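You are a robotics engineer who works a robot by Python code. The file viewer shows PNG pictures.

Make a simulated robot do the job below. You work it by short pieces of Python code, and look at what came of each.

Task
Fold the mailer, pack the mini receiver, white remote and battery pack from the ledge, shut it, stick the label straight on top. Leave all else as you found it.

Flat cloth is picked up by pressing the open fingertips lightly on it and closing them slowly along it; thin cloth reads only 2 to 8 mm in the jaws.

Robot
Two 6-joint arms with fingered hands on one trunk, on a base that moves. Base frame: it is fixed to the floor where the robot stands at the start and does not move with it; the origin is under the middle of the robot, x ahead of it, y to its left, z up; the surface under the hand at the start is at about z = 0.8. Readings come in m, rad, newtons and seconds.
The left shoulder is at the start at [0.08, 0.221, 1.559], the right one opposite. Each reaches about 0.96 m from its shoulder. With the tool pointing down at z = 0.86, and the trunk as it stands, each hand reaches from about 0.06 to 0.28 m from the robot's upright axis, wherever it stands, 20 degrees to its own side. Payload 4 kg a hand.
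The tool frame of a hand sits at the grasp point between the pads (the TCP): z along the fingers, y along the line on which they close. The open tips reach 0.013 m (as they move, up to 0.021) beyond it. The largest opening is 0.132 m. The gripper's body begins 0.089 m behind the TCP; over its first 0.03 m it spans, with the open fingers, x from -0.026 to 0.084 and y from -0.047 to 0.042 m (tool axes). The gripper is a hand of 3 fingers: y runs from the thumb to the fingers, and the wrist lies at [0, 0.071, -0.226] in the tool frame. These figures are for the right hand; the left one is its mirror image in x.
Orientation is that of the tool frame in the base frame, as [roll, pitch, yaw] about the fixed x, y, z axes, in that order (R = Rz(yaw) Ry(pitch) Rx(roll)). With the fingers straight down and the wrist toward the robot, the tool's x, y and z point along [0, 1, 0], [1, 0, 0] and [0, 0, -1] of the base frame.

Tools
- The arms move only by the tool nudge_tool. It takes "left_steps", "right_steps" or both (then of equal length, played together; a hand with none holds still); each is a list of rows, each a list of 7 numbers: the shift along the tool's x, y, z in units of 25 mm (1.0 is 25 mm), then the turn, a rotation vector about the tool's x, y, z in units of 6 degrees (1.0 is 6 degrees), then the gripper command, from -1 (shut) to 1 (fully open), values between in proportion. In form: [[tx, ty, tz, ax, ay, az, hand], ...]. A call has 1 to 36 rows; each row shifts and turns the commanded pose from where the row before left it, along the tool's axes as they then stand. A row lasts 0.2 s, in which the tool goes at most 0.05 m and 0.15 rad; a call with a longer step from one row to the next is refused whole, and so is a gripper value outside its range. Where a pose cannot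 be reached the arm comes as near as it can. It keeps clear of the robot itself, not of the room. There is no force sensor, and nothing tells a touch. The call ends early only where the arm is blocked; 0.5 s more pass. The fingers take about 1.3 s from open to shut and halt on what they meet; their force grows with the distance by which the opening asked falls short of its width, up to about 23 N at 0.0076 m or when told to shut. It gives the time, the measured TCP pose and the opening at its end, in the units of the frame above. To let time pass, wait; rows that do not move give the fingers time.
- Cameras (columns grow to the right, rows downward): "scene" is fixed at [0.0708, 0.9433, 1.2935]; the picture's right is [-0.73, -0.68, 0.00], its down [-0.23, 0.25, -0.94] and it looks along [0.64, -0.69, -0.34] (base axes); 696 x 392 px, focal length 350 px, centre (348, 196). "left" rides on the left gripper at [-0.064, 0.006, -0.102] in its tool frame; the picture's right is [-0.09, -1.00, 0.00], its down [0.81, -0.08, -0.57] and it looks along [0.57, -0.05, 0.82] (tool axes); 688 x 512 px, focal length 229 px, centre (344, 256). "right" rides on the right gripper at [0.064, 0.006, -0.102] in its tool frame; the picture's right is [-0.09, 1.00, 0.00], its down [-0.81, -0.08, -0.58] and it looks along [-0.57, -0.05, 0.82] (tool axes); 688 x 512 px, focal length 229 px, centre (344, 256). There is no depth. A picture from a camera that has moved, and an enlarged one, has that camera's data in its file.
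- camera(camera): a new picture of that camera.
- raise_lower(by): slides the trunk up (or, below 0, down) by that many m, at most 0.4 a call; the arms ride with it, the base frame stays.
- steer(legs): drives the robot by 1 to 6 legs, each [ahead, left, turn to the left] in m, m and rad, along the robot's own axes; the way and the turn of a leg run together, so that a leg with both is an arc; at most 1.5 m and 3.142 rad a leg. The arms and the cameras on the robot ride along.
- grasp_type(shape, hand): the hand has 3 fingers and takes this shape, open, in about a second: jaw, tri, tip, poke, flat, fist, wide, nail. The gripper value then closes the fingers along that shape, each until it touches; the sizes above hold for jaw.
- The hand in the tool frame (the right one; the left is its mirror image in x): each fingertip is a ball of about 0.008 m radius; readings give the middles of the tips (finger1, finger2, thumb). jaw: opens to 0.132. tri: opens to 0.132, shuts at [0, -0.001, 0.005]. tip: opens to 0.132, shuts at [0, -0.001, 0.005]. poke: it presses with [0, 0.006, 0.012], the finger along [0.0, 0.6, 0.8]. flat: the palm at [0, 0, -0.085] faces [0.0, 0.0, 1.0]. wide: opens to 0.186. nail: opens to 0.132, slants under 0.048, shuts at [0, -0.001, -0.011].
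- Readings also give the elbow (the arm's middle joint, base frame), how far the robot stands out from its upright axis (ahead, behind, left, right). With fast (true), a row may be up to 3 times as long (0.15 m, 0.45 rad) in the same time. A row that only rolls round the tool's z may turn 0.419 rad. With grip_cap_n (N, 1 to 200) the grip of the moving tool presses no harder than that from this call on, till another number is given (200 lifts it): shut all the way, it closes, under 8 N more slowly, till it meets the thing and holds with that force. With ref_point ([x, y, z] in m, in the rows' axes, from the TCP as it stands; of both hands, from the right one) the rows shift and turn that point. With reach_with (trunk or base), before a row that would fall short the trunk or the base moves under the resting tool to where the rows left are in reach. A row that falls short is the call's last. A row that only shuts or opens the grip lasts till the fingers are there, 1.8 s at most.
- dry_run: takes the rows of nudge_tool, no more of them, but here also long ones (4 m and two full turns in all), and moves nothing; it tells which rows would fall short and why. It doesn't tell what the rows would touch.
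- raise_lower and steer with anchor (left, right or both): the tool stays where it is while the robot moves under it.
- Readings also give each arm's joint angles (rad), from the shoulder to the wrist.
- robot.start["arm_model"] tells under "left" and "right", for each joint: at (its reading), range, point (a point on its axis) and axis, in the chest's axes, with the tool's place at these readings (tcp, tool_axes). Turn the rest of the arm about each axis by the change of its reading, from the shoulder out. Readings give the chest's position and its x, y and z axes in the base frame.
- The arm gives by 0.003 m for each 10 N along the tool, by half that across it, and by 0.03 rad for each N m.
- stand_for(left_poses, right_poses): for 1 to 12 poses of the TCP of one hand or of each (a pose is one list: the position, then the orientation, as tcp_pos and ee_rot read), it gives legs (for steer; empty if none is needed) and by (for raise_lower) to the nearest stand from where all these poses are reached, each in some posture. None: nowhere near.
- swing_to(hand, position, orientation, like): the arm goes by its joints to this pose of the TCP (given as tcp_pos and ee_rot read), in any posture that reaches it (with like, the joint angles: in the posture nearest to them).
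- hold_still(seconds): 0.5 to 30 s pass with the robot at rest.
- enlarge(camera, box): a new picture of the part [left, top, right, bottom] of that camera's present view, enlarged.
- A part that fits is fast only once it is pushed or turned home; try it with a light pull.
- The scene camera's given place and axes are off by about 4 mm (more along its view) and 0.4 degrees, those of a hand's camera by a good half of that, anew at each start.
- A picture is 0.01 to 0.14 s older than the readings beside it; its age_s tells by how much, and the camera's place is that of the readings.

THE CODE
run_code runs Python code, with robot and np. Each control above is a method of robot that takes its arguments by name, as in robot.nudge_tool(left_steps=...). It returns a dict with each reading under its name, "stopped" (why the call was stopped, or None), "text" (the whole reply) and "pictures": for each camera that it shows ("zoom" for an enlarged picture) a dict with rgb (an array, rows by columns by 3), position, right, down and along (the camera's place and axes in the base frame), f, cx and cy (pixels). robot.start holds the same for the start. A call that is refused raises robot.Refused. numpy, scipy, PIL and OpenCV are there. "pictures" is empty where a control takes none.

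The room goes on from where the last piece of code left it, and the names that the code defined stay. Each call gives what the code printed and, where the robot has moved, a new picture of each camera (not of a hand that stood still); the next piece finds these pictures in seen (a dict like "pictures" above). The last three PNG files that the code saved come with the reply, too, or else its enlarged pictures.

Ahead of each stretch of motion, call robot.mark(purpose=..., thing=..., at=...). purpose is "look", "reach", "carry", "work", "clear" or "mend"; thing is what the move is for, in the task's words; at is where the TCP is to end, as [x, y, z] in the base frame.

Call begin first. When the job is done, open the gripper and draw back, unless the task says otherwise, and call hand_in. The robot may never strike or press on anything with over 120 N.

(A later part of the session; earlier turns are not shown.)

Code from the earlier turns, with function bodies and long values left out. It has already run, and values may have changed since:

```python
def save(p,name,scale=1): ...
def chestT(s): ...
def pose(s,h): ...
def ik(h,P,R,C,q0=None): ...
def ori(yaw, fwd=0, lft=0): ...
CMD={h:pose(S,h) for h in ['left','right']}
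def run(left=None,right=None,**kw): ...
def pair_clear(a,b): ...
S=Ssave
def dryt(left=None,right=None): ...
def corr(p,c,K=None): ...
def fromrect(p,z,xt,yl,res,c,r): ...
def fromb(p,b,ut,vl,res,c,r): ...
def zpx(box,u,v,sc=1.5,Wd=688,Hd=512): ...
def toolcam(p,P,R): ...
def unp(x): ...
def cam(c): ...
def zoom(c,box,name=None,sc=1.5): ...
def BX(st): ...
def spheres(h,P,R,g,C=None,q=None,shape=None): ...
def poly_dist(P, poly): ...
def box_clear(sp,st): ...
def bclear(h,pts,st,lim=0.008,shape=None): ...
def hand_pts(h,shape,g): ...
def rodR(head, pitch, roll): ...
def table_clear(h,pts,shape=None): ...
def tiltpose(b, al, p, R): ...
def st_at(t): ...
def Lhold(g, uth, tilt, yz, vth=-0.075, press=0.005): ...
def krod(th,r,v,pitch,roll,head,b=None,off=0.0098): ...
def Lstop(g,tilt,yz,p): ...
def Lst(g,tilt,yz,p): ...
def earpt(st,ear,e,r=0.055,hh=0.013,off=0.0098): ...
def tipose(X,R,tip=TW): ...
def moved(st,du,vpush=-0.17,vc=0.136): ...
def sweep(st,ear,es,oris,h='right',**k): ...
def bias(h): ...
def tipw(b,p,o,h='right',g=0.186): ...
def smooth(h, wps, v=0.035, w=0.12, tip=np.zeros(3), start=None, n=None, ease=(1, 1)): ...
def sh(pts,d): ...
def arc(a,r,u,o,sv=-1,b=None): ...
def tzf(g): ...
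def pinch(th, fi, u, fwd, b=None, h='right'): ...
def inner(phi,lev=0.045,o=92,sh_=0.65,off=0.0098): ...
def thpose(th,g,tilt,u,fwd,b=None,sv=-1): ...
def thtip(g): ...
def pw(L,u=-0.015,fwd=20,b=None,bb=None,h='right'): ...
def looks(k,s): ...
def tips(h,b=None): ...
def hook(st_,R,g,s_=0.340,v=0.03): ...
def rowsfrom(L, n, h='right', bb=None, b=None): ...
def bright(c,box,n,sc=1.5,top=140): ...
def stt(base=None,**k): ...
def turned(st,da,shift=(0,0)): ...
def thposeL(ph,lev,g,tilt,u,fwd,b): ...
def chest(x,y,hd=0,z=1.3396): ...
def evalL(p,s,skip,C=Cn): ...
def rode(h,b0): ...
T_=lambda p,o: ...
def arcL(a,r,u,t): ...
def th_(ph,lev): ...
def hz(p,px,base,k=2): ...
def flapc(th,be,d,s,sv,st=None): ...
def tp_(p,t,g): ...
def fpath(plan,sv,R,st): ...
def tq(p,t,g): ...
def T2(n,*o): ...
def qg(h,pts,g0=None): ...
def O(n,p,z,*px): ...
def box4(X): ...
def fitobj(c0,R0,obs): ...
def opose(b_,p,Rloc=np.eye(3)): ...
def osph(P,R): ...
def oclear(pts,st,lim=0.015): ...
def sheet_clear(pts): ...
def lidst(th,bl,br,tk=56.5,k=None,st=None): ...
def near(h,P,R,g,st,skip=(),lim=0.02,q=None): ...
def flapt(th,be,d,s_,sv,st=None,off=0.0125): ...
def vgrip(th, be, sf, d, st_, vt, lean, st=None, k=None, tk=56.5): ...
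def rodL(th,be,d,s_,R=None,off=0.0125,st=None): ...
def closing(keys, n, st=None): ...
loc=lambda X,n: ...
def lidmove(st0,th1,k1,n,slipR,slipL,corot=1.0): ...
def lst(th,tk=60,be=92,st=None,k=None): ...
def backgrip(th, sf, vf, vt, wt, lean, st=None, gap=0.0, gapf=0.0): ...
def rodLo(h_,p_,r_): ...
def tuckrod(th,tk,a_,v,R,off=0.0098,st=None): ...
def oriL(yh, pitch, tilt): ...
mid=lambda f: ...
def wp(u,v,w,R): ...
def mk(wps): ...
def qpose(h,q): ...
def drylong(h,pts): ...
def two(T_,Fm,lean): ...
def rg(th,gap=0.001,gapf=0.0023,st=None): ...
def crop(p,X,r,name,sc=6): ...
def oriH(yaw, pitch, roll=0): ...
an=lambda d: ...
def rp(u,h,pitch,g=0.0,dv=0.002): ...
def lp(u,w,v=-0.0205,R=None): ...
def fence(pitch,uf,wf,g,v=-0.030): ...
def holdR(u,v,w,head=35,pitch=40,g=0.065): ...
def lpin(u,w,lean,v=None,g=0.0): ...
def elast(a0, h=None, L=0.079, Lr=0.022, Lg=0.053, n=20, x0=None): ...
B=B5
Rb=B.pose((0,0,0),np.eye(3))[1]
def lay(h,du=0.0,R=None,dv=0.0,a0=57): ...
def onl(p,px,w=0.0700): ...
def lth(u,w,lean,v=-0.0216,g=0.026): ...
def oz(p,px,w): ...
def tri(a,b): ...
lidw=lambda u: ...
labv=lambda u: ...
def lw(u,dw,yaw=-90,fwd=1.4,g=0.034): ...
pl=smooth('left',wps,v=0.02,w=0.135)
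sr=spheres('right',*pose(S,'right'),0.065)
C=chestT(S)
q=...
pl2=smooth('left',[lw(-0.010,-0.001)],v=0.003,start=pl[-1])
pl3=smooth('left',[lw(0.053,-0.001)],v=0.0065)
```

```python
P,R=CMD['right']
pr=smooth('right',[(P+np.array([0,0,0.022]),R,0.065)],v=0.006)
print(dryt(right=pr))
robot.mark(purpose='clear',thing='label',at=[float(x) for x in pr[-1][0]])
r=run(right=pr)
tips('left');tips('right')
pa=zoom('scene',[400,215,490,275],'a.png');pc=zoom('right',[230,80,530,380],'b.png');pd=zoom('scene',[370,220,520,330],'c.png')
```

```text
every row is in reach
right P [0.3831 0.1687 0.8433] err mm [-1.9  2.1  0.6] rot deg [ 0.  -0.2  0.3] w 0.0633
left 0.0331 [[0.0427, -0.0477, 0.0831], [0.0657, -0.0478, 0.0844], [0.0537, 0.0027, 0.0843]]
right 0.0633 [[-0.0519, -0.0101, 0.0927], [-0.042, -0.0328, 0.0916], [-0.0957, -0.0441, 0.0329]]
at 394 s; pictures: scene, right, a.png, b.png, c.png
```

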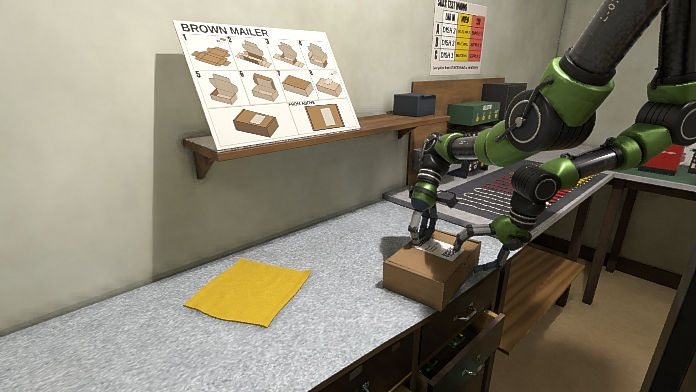

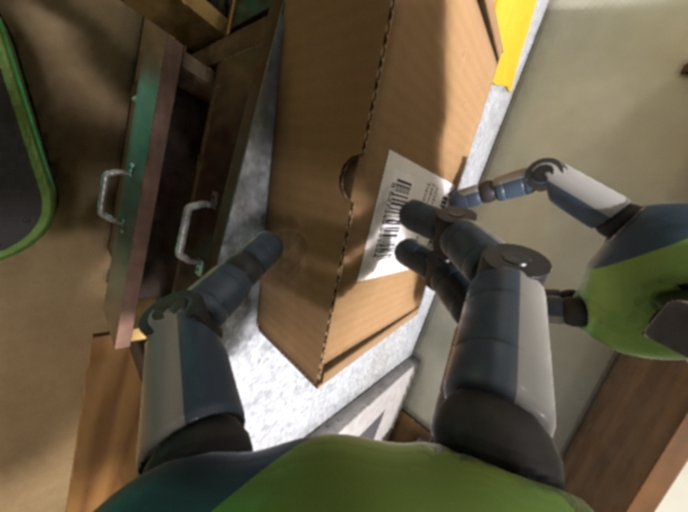

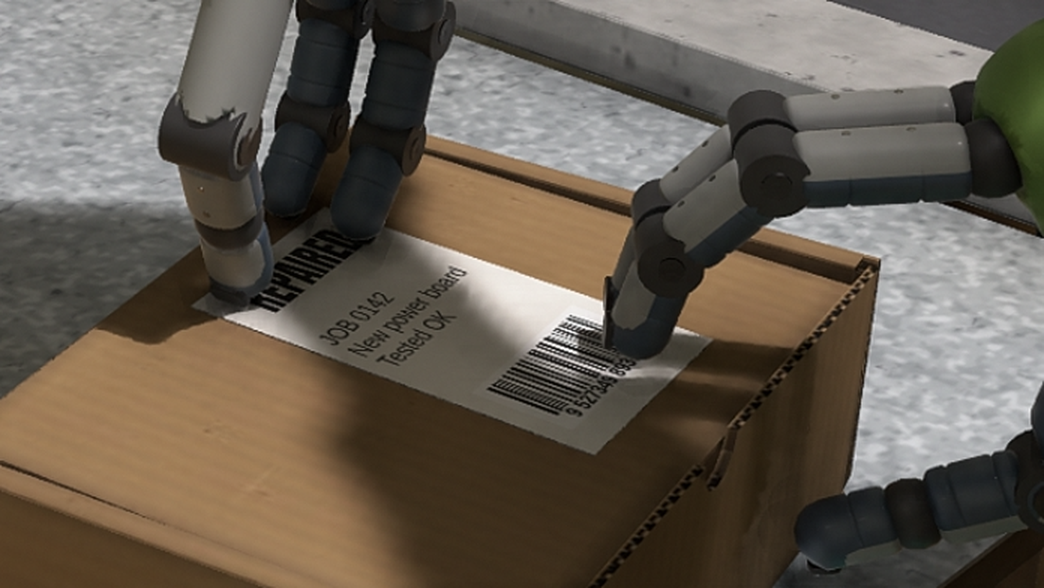

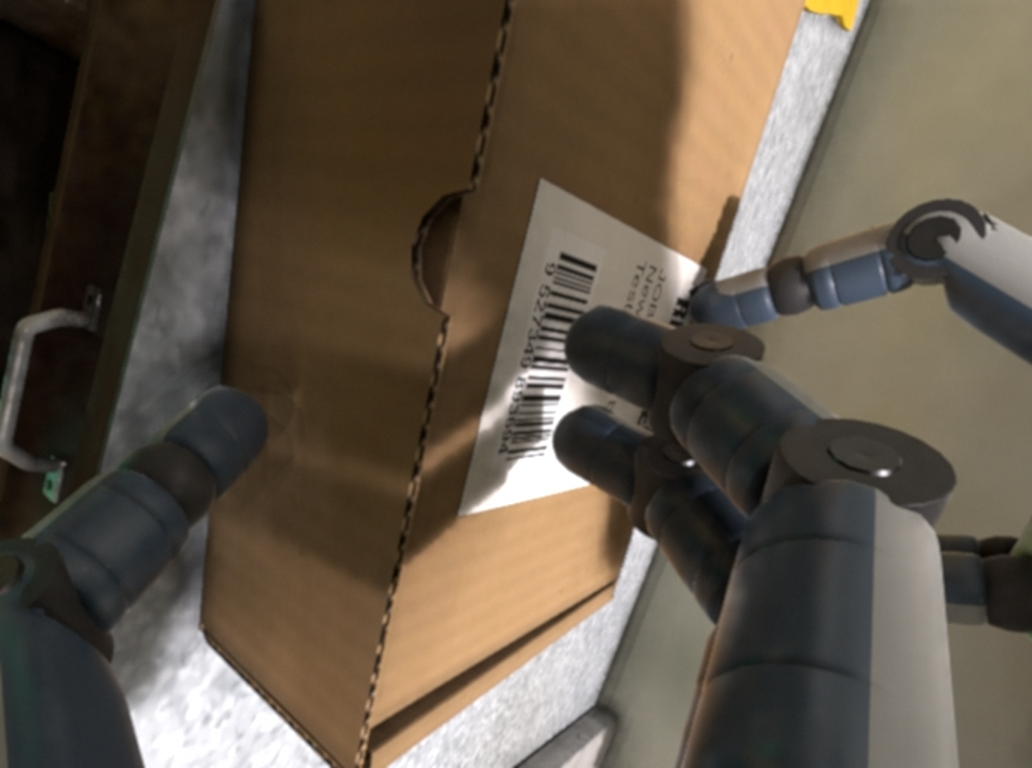

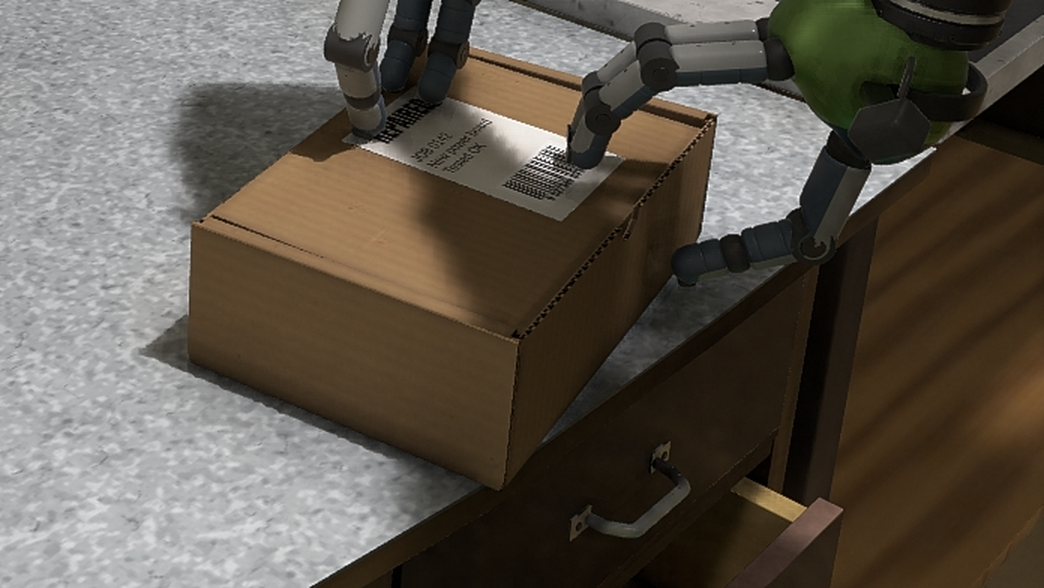

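```python
P,R=CMD['left']
pl=smooth('left',[(P+np.array([0,0,0.012]),R,0.034),(P+np.array([0,0.002,0.040]),R,0.045)],v=0.009)
print(dryt(left=pl))
robot.mark(purpose='clear',thing='label',at=[float(x) for x in pl[-1][0]])
r=run(left=pl)
pa=zoom('scene',[400,215,490,275],'a.png');pb=zoom('left',[200,20,520,300],'b.png');pc=zoom('right',[320,120,500,300],'c.png')
```

```text
every row is in reach
left P [0.5075 0.1958 0.9011] err mm [-1.8  1.3 -1.1] rot deg [-0.3  0.3  0.3] w 0.0447
at 396 s; pictures: scene, left, a.png, b.png, c.png
```

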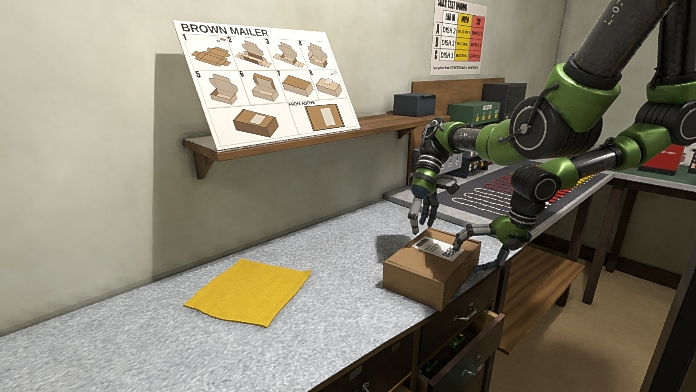

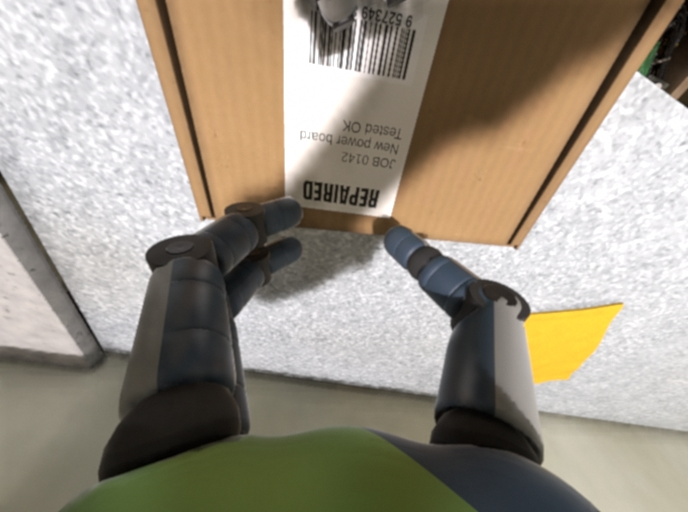

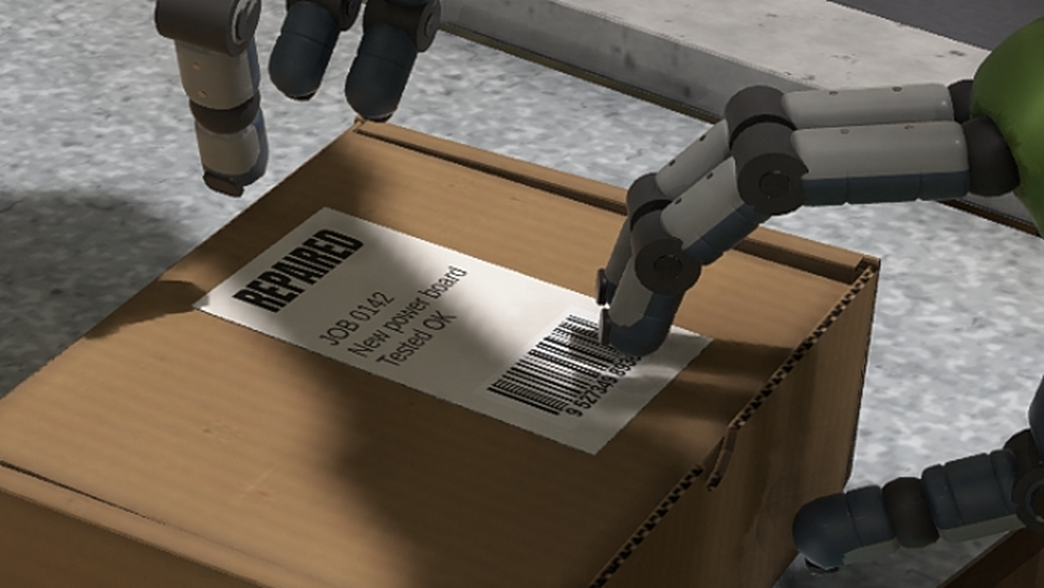

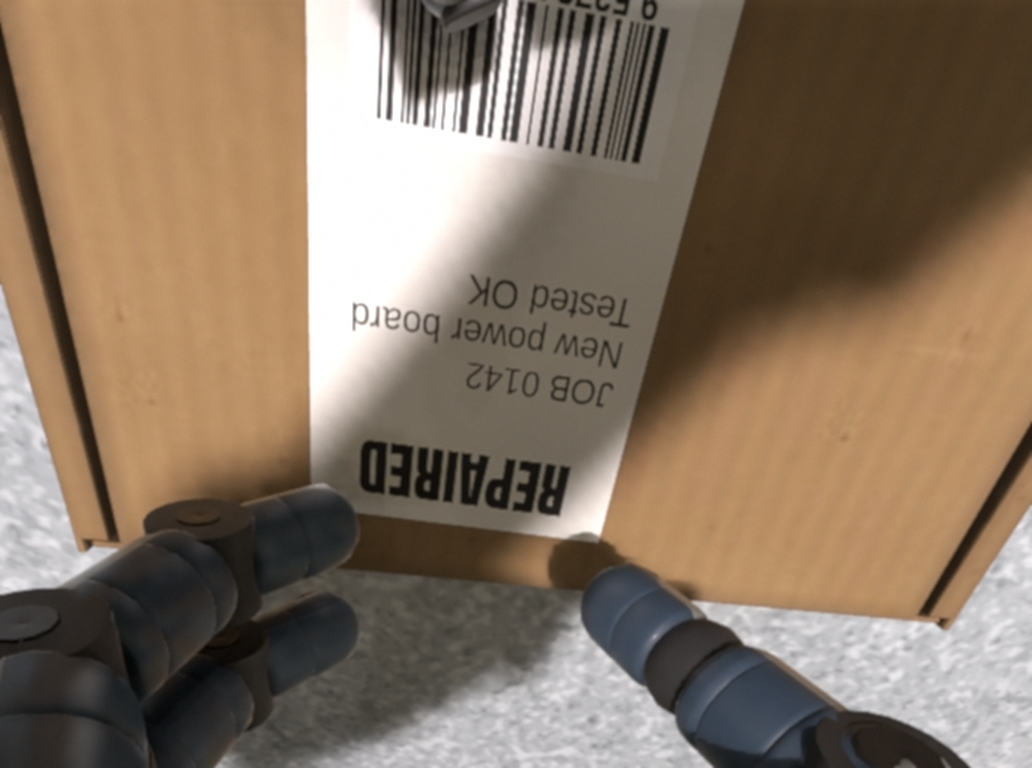

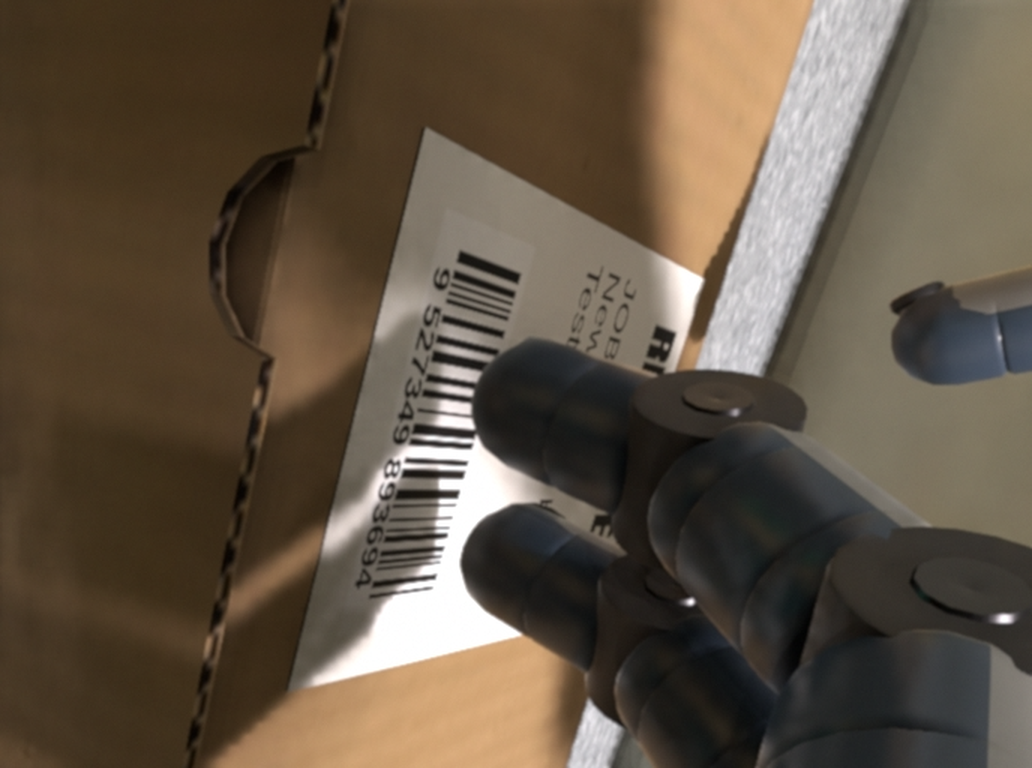

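```python
pk=zoom('scene',[215,55,365,150],'d.png')
NL=oz(pa,(596,455),0.0697);NR=oz(pa,(713,339),0.0697);FL=oz(pa,(191,306),0.0724);FR=oz(pa,(326,207),0.0724)
print(NL,NR,FL,FR)
print('long',an((FL-NL)[:2]),an((FR-NR)[:2]),'short',an((NL-NR)[:2])-90,an((FL-FR)[:2])-90)
a=oz(pb,(601,542),0.0724);b=oz(pb,(743,0),0.070);c=oz(pb,(312,480),0.0722);d=oz(pb,(306,0),0.070)
h1=oz(pb,(118,546),0.0727);h2=oz(pb,(920,616),0.0727);e1=oz(pb,(8,100),0.0705);e2=oz(pb,(1030,432),0.0715)
print(a,b,c,d,h1,h2);print('label',an((a-b)[:2]),an((c-d)[:2]),'hinge',an((h2-h1)[:2])-90,'lid sides',an((h1-e1)[:2]),an((h2-e2)[:2]))
```

```text
[-0.0534  0.0186  0.0697] [-0.0554 -0.0571  0.0697] [0.0619 0.0132 0.0724] [ 0.0591 -0.0628  0.0724]
long -2.6713323216251044 -2.8604045347327927 short -1.4999745884653777 -2.168766302838364
[0.0615 0.0152 0.0724] [-0.0433  0.0176  0.07  ] [ 0.0516 -0.0617  0.0722] [-0.0356 -0.0588  0.07  ] [ 0.0752 -0.1146  0.0727] [0.0758 0.1135 0.0727]
label -1.333302757361703 -1.8743903941438274 hinge -0.1413131549124813 lid sides 0.21260933071341903 -0.0623752467827662
at 396 s; pictures: d.png
```

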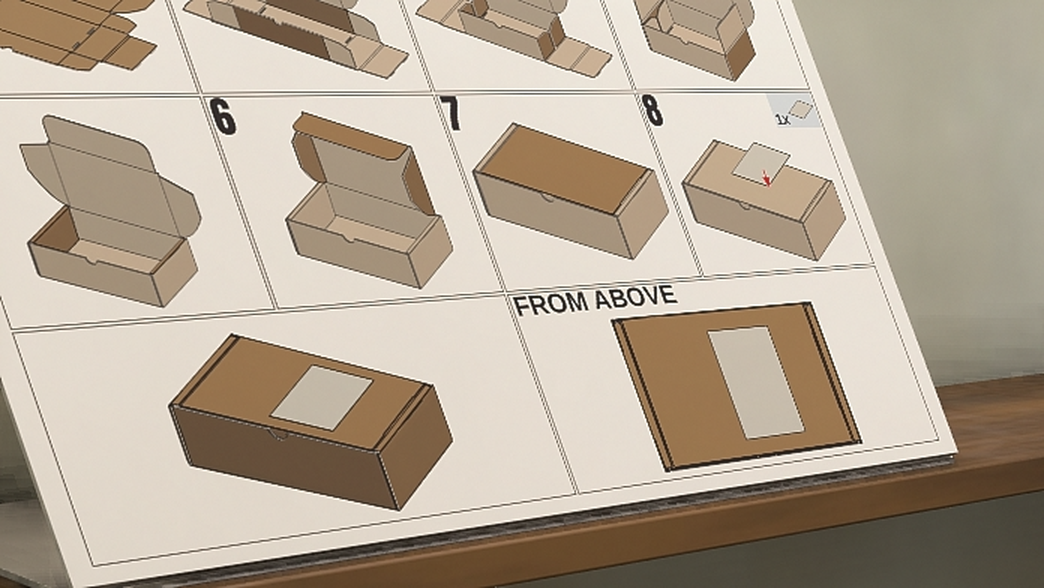

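```python
THR=np.array(S['right_fingertips'][2]);RR_=CMD['right'][1];bR2=np.array([-0.002,0.002,0.001])
def rth(u,v,w,g=0.065): return (B.p(u,v,w)-RR_@THR-bR2,RR_,g)
print(rth(-0.0957,-0.0441,0.0329)[0],CMD['right'][0])
prA=smooth('right',[rth(-0.098,-0.015,0.034),rth(-0.096,0.010,0.034),rth(-0.088,0.014,0.034)],v=0.014,tip=THR,ease=(1,0))
prB=smooth('right',[rth(-0.058,0.014,0.034)],v=0.006,tip=THR,start=prA[-1],ease=(0,1))
pr=prA+prB
P,R=CMD['left']
plz=smooth('left',[(P+np.array([-0.01,0.04,0.05]),Rb@ori(-75,0,0),0.08),(np.array([0.44,0.38,1.02]),Rb@ori(-20,0,0),0.186)],n=len(pr)+1,w=0.13,v=0.03)
print(len(prA),len(prB),len(plz));print(dryt(left=plz,right=pr+[pr[-1]]))
ql=np.array(S['left_joint angles']);qr=np.array(S['right_joint angles']);C=chestT(S)
for (p,r_,g),(p2,r2,g2) in zip(plz,pr+[pr[-1]]):
    ql=ik('left',p,r_,C,ql)[0];qr=ik('right',p2,r2,C,qr)[0]
    sl=spheres('left',p,r_,g,q=ql);sr=spheres('right',p2,r2,g2,q=qr)
    print(round(pair_clear(sl,sr)*1000),B.inv(p2+bR2+r2@THR).round(3),ql.round(2),round((sl[:,2]-sl[:,3]).min(),3))
```

```text
[0.3853 0.1666 0.8422] [0.385  0.1666 0.8427]
6 6 13
left hand would fall short: row 3, 4, 5, 6, 7, 8, 9, 10, 11, 12, 13 (row 3: joint 5 at its end (1 is at the shoulder); short by 0.023 m and 0.105 rad; no clear posture reaches the last pose from here; it does with the base 0.45 m ahead and 0.0 to the left; with reach_with the robot looks for a place from which the rows are in reach)
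75 [-0.097 -0.038  0.034] [-0.69  0.36  0.    1.13 -0.58 -1.9  -0.98] 0.896
84 [-0.098 -0.027  0.034] [-0.65  0.34  0.    1.22 -0.56 -2.   -0.97] 0.916
89 [-0.098 -0.015  0.034] [-0.62  0.33  0.    1.29 -0.55 -2.09 -0.95] 0.933
90 [-0.097 -0.003  0.034] [-0.58  0.31  0.    1.35 -0.53 -2.16 -0.91] 0.945
90 [-0.096  0.008  0.034] [-0.55  0.3   0.    1.4  -0.51 -2.22 -0.86] 0.956
93 [-0.088  0.014  0.034] [-0.51  0.28  0.    1.46 -0.49 -2.29 -0.81] 0.968
101 [-0.083  0.014  0.034] [-0.47  0.26  0.    1.51 -0.47 -2.35 -0.76] 0.978
104 [-0.077  0.014  0.034] [-0.43  0.25  0.    1.55 -0.44 -2.4  -0.7 ] 0.988
108 [-0.072  0.014  0.034] [-0.38  0.23  0.    1.6  -0.4  -2.45 -0.63] 0.999
113 [-0.066  0.014  0.034] [-0.34  0.22  0.    1.64 -0.37 -2.49 -0.57] 1.009
119 [-0.061  0.014  0.034] [-0.29  0.2   0.    1.67 -0.32 -2.53 -0.49] 1.016
127 [-0.058  0.014  0.034] [-0.24  0.18  0.    1.7  -0.27 -2.55 -0.41] 1.022
132 [-0.058  0.014  0.034] [-0.21  0.17  0.    1.72 -0.25 -2.56 -0.37] 1.024
at 396 s; pictures: scene
```

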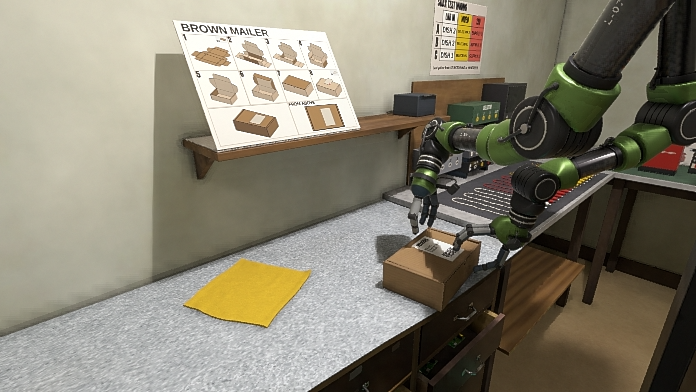

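```python
plz=smooth('left',[(P+np.array([-0.003,0.04,0.04]),Rb@ori(-78,14,0),0.08),(np.array([0.47,0.37,1.0]),Rb@ori(-35,38,0),0.186)],n=len(pr)+1,w=0.13,v=0.03)
print(dryt(left=plz,right=pr+[pr[-1]]))
ql=np.array(S['left_joint angles']);qr=np.array(S['right_joint angles']);C=chestT(S)
for (p,r_,g),(p2,r2,g2) in zip(plz,pr+[pr[-1]]):
    ql=ik('left',p,r_,C,ql)[0];qr=ik('right',p2,r2,C,qr)[0]
    sl=spheres('left',p,r_,g,q=ql);sr=spheres('right',p2,r2,g2,q=qr)
    print(round(pair_clear(sl,sr)*1000),ql.round(2),round((sl[:,2]-sl[:,3]).min(),3),round((sl[:,0]+sl[:,3]).max(),3))
```

```text
every row is in reach
74 [-0.7   0.34  0.    1.15 -0.59 -1.87 -0.97] 0.892 0.557
71 [-0.69  0.29  0.    1.28 -0.61 -1.91 -0.92] 0.906 0.545
67 [-0.68  0.24  0.    1.38 -0.62 -1.93 -0.86] 0.917 0.539
65 [-0.66  0.19  0.    1.47 -0.62 -1.95 -0.81] 0.926 0.542
66 [-0.63  0.15  0.    1.55 -0.6  -1.96 -0.75] 0.932 0.546
68 [-0.6   0.11  0.    1.62 -0.58 -1.97 -0.7 ] 0.937 0.549
64 [-0.57  0.07  0.    1.7  -0.55 -1.97 -0.64] 0.942 0.552
63 [-0.54  0.02  0.    1.76 -0.53 -1.97 -0.58] 0.945 0.555
62 [-0.5  -0.02  0.    1.83 -0.5  -1.96 -0.52] 0.949 0.556
64 [-0.47 -0.06  0.    1.88 -0.47 -1.94 -0.45] 0.952 0.555
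67 [-0.43 -0.1   0.    1.93 -0.44 -1.92 -0.39] 0.953 0.553
73 [-0.39 -0.14  0.    1.98 -0.41 -1.88 -0.33] 0.951 0.55
77 [-0.36 -0.17  0.    2.   -0.39 -1.86 -0.3 ] 0.95 0.548
at 396 s; pictures: scene
```

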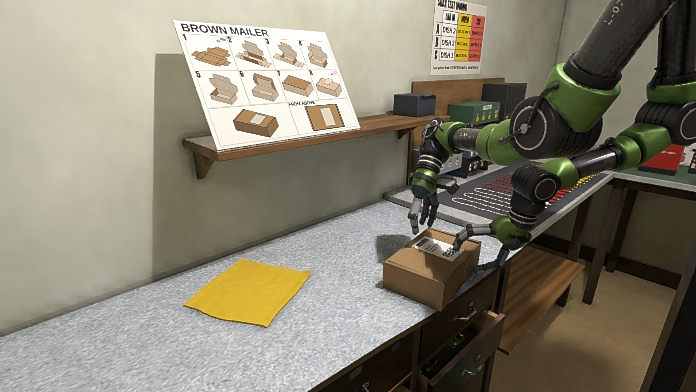

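```python
robot.mark(purpose='mend',thing='mailer',at=[float(x) for x in pr[-1][0]])
r=run(left=plz,right=pr)
tips('right')
pd=zoom('scene',[360,205,510,320],'c.png')
```

```text
left P [0.4681 0.3705 0.9989] err mm [-1.9  0.5 -1.1] rot deg [-0.   0.1  0.3] w 0.1835
right P [0.415  0.2299 0.844 ] err mm [-2.2  1.8  0.7] rot deg [-0.1 -0.2  0.1] w 0.0648
right 0.0648 [[-0.014, 0.0477, 0.0934], [-0.0037, 0.026, 0.0931], [-0.0594, 0.0133, 0.0325]]
at 399 s; pictures: scene, right, left, c.png
```

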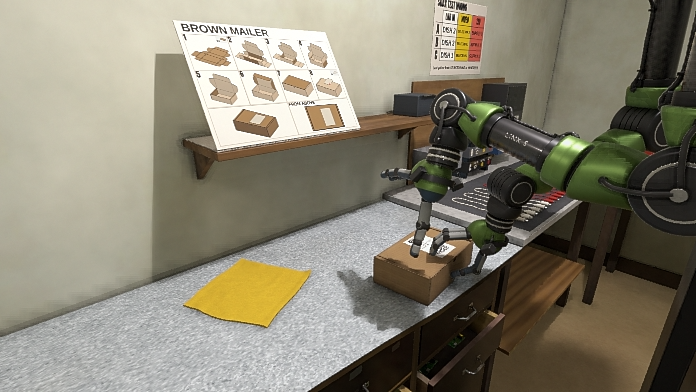

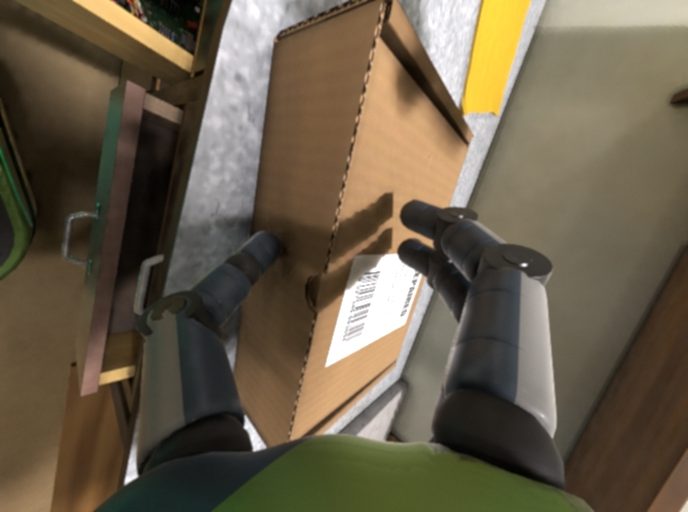

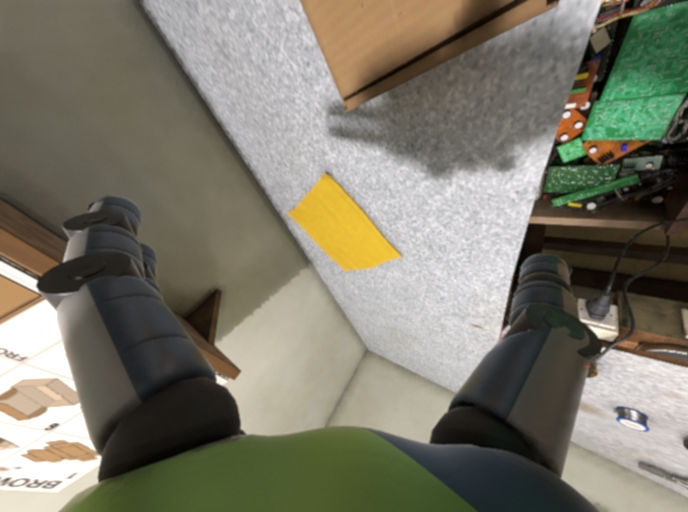

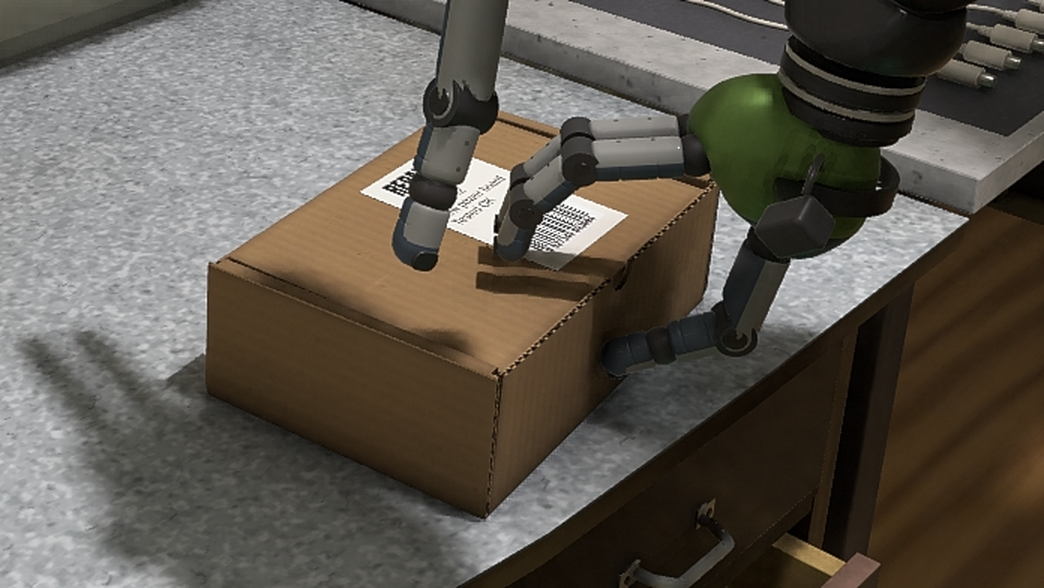

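```python
P,R=CMD['right']
ub_=Rb[:,0]
pr=smooth('right',[(P-0.02*ub_+np.array([0,0,0.012]),R,0.065),(P-0.04*ub_+np.array([0,-0.04,0.08]),R,0.095),(np.array([0.42,0.03,1.0]),oriH(15,42),0.186)],v=0.03)
print(len(pr),dryt(right=pr))
qr=np.array(S['right_joint angles']);C=chestT(S);sl=spheres('left',*pose(S,'left'),0.186)
for p2,r2,g2 in pr:
    qr=ik('right',p2,r2,C,qr)[0];sr=spheres('right',p2,r2,g2,q=qr)
    lo=sr[(sr[:,2]-sr[:,3]).argmin()]
    print(round(pair_clear(sl,sr)*1000),qr.round(2),B.inv(lo[:3]).round(3))
```

```text
11 every row is in reach
83 [-0.8  -0.25  0.    1.6  -0.06 -1.23  0.48] [-0.064  0.015  0.031]
95 [-0.83 -0.3   0.    1.7  -0.07 -1.28  0.51] [-0.08   0.009  0.047]
95 [-0.83 -0.36  0.    1.82 -0.06 -1.34  0.5 ] [-0.094 -0.006  0.069]
91 [-0.8  -0.42  0.    1.93 -0.06 -1.39  0.47] [-0.104 -0.026  0.088]
98 [-0.77 -0.46  0.    2.01 -0.06 -1.42  0.46] [-0.112 -0.046  0.1  ]
111 [-0.72 -0.5   0.    2.08 -0.06 -1.45  0.45] [-0.119 -0.067  0.11 ]
128 [-0.65 -0.54  0.    2.14 -0.05 -1.48  0.42] [-0.124 -0.091  0.12 ]
145 [-0.55 -0.57  0.    2.19 -0.05 -1.49  0.36] [-0.13  -0.117  0.13 ]
161 [-0.41 -0.6   0.    2.24 -0.04 -1.51  0.26] [-0.133 -0.145  0.139]
180 [-0.25 -0.6   0.    2.26 -0.02 -1.52  0.14] [-0.133 -0.174  0.145]
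191 [-0.16 -0.6   0.    2.27 -0.01 -1.53  0.07] [-0.132 -0.189  0.146]
at 399 s; pictures: scene
```

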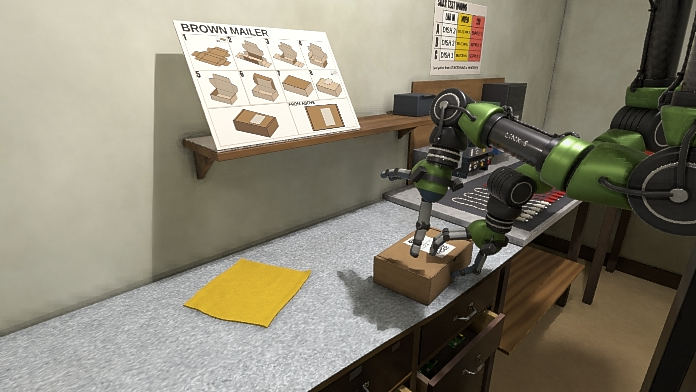

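```python
robot.mark(purpose='clear',thing='mailer',at=[float(x) for x in pr[-1][0]])
r=run(right=pr)
pd=zoom('scene',[360,205,510,320],'a.png')
p=cam('scene');save(p,'b.png',2)
pc=zoom('right',[200,0,540,260],'c.png')
```

```text
right P [0.4187 0.0326 1.    ] err mm [-1.3  2.6  0. ] rot deg [ 0.2 -0.4  0.3] w 0.1858
at 402 s; pictures: scene, right, a.png, b.png, c.png
```

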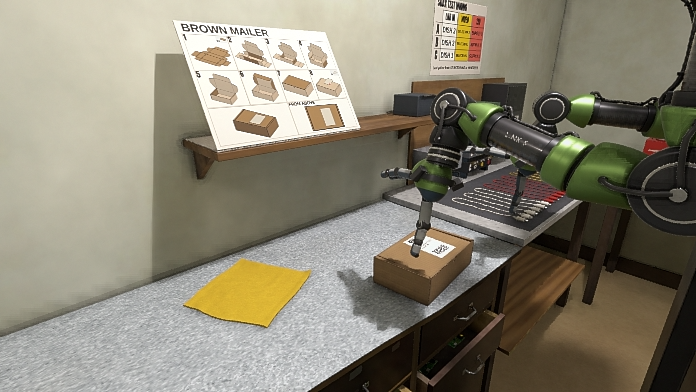

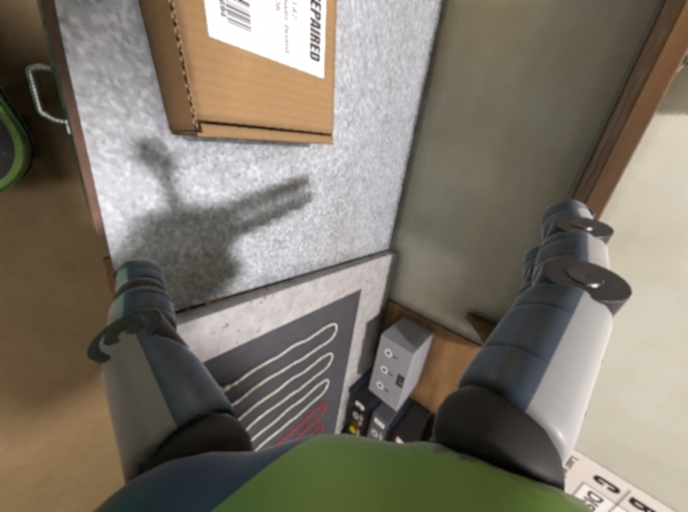

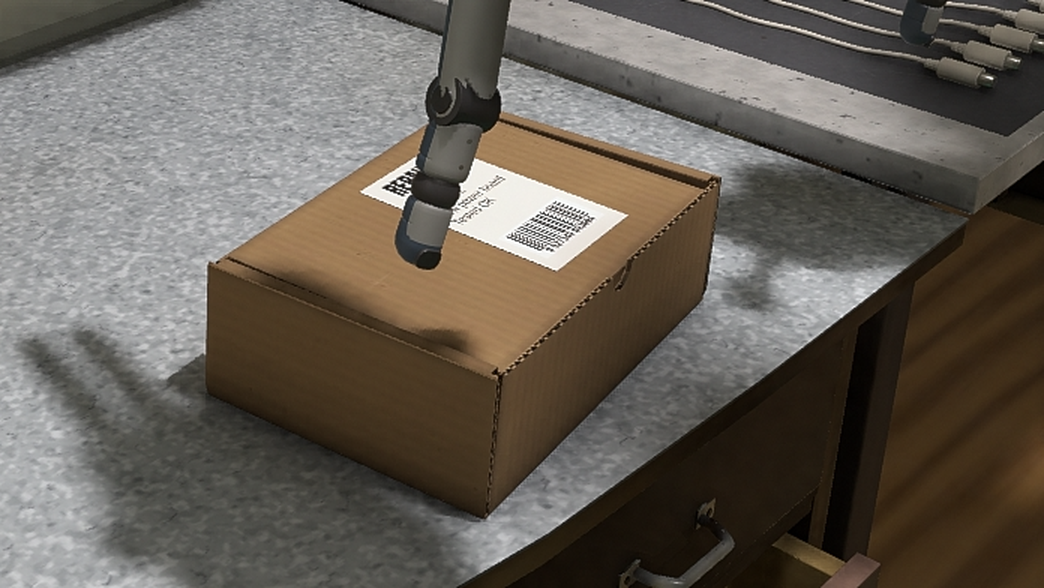

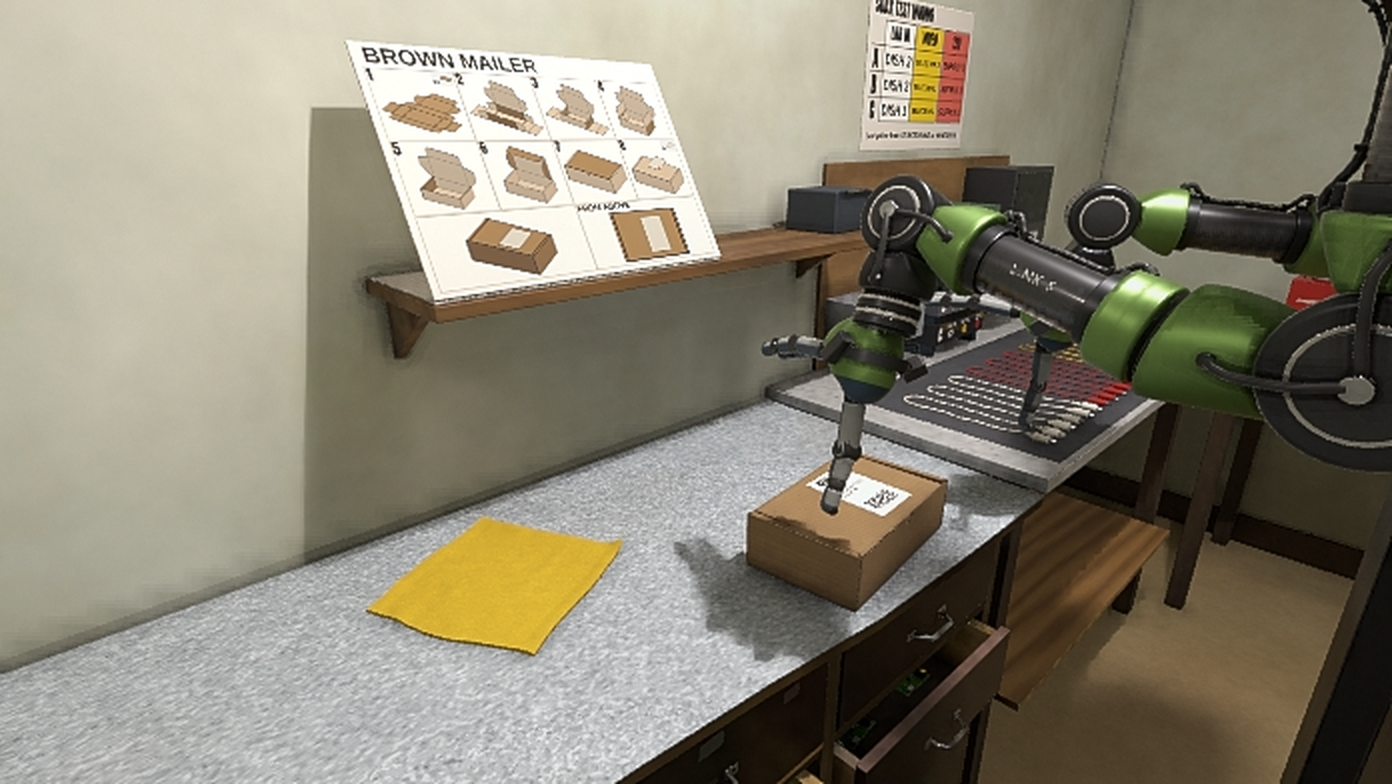

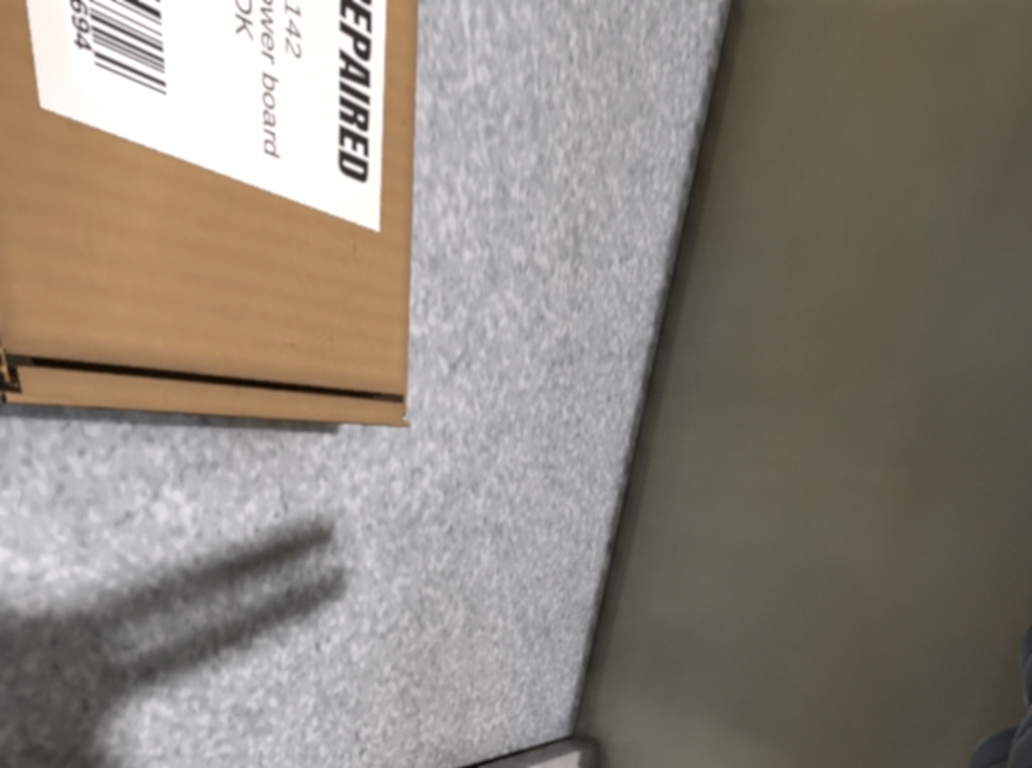

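Request:
hand_in()

```text
Handed in.
```

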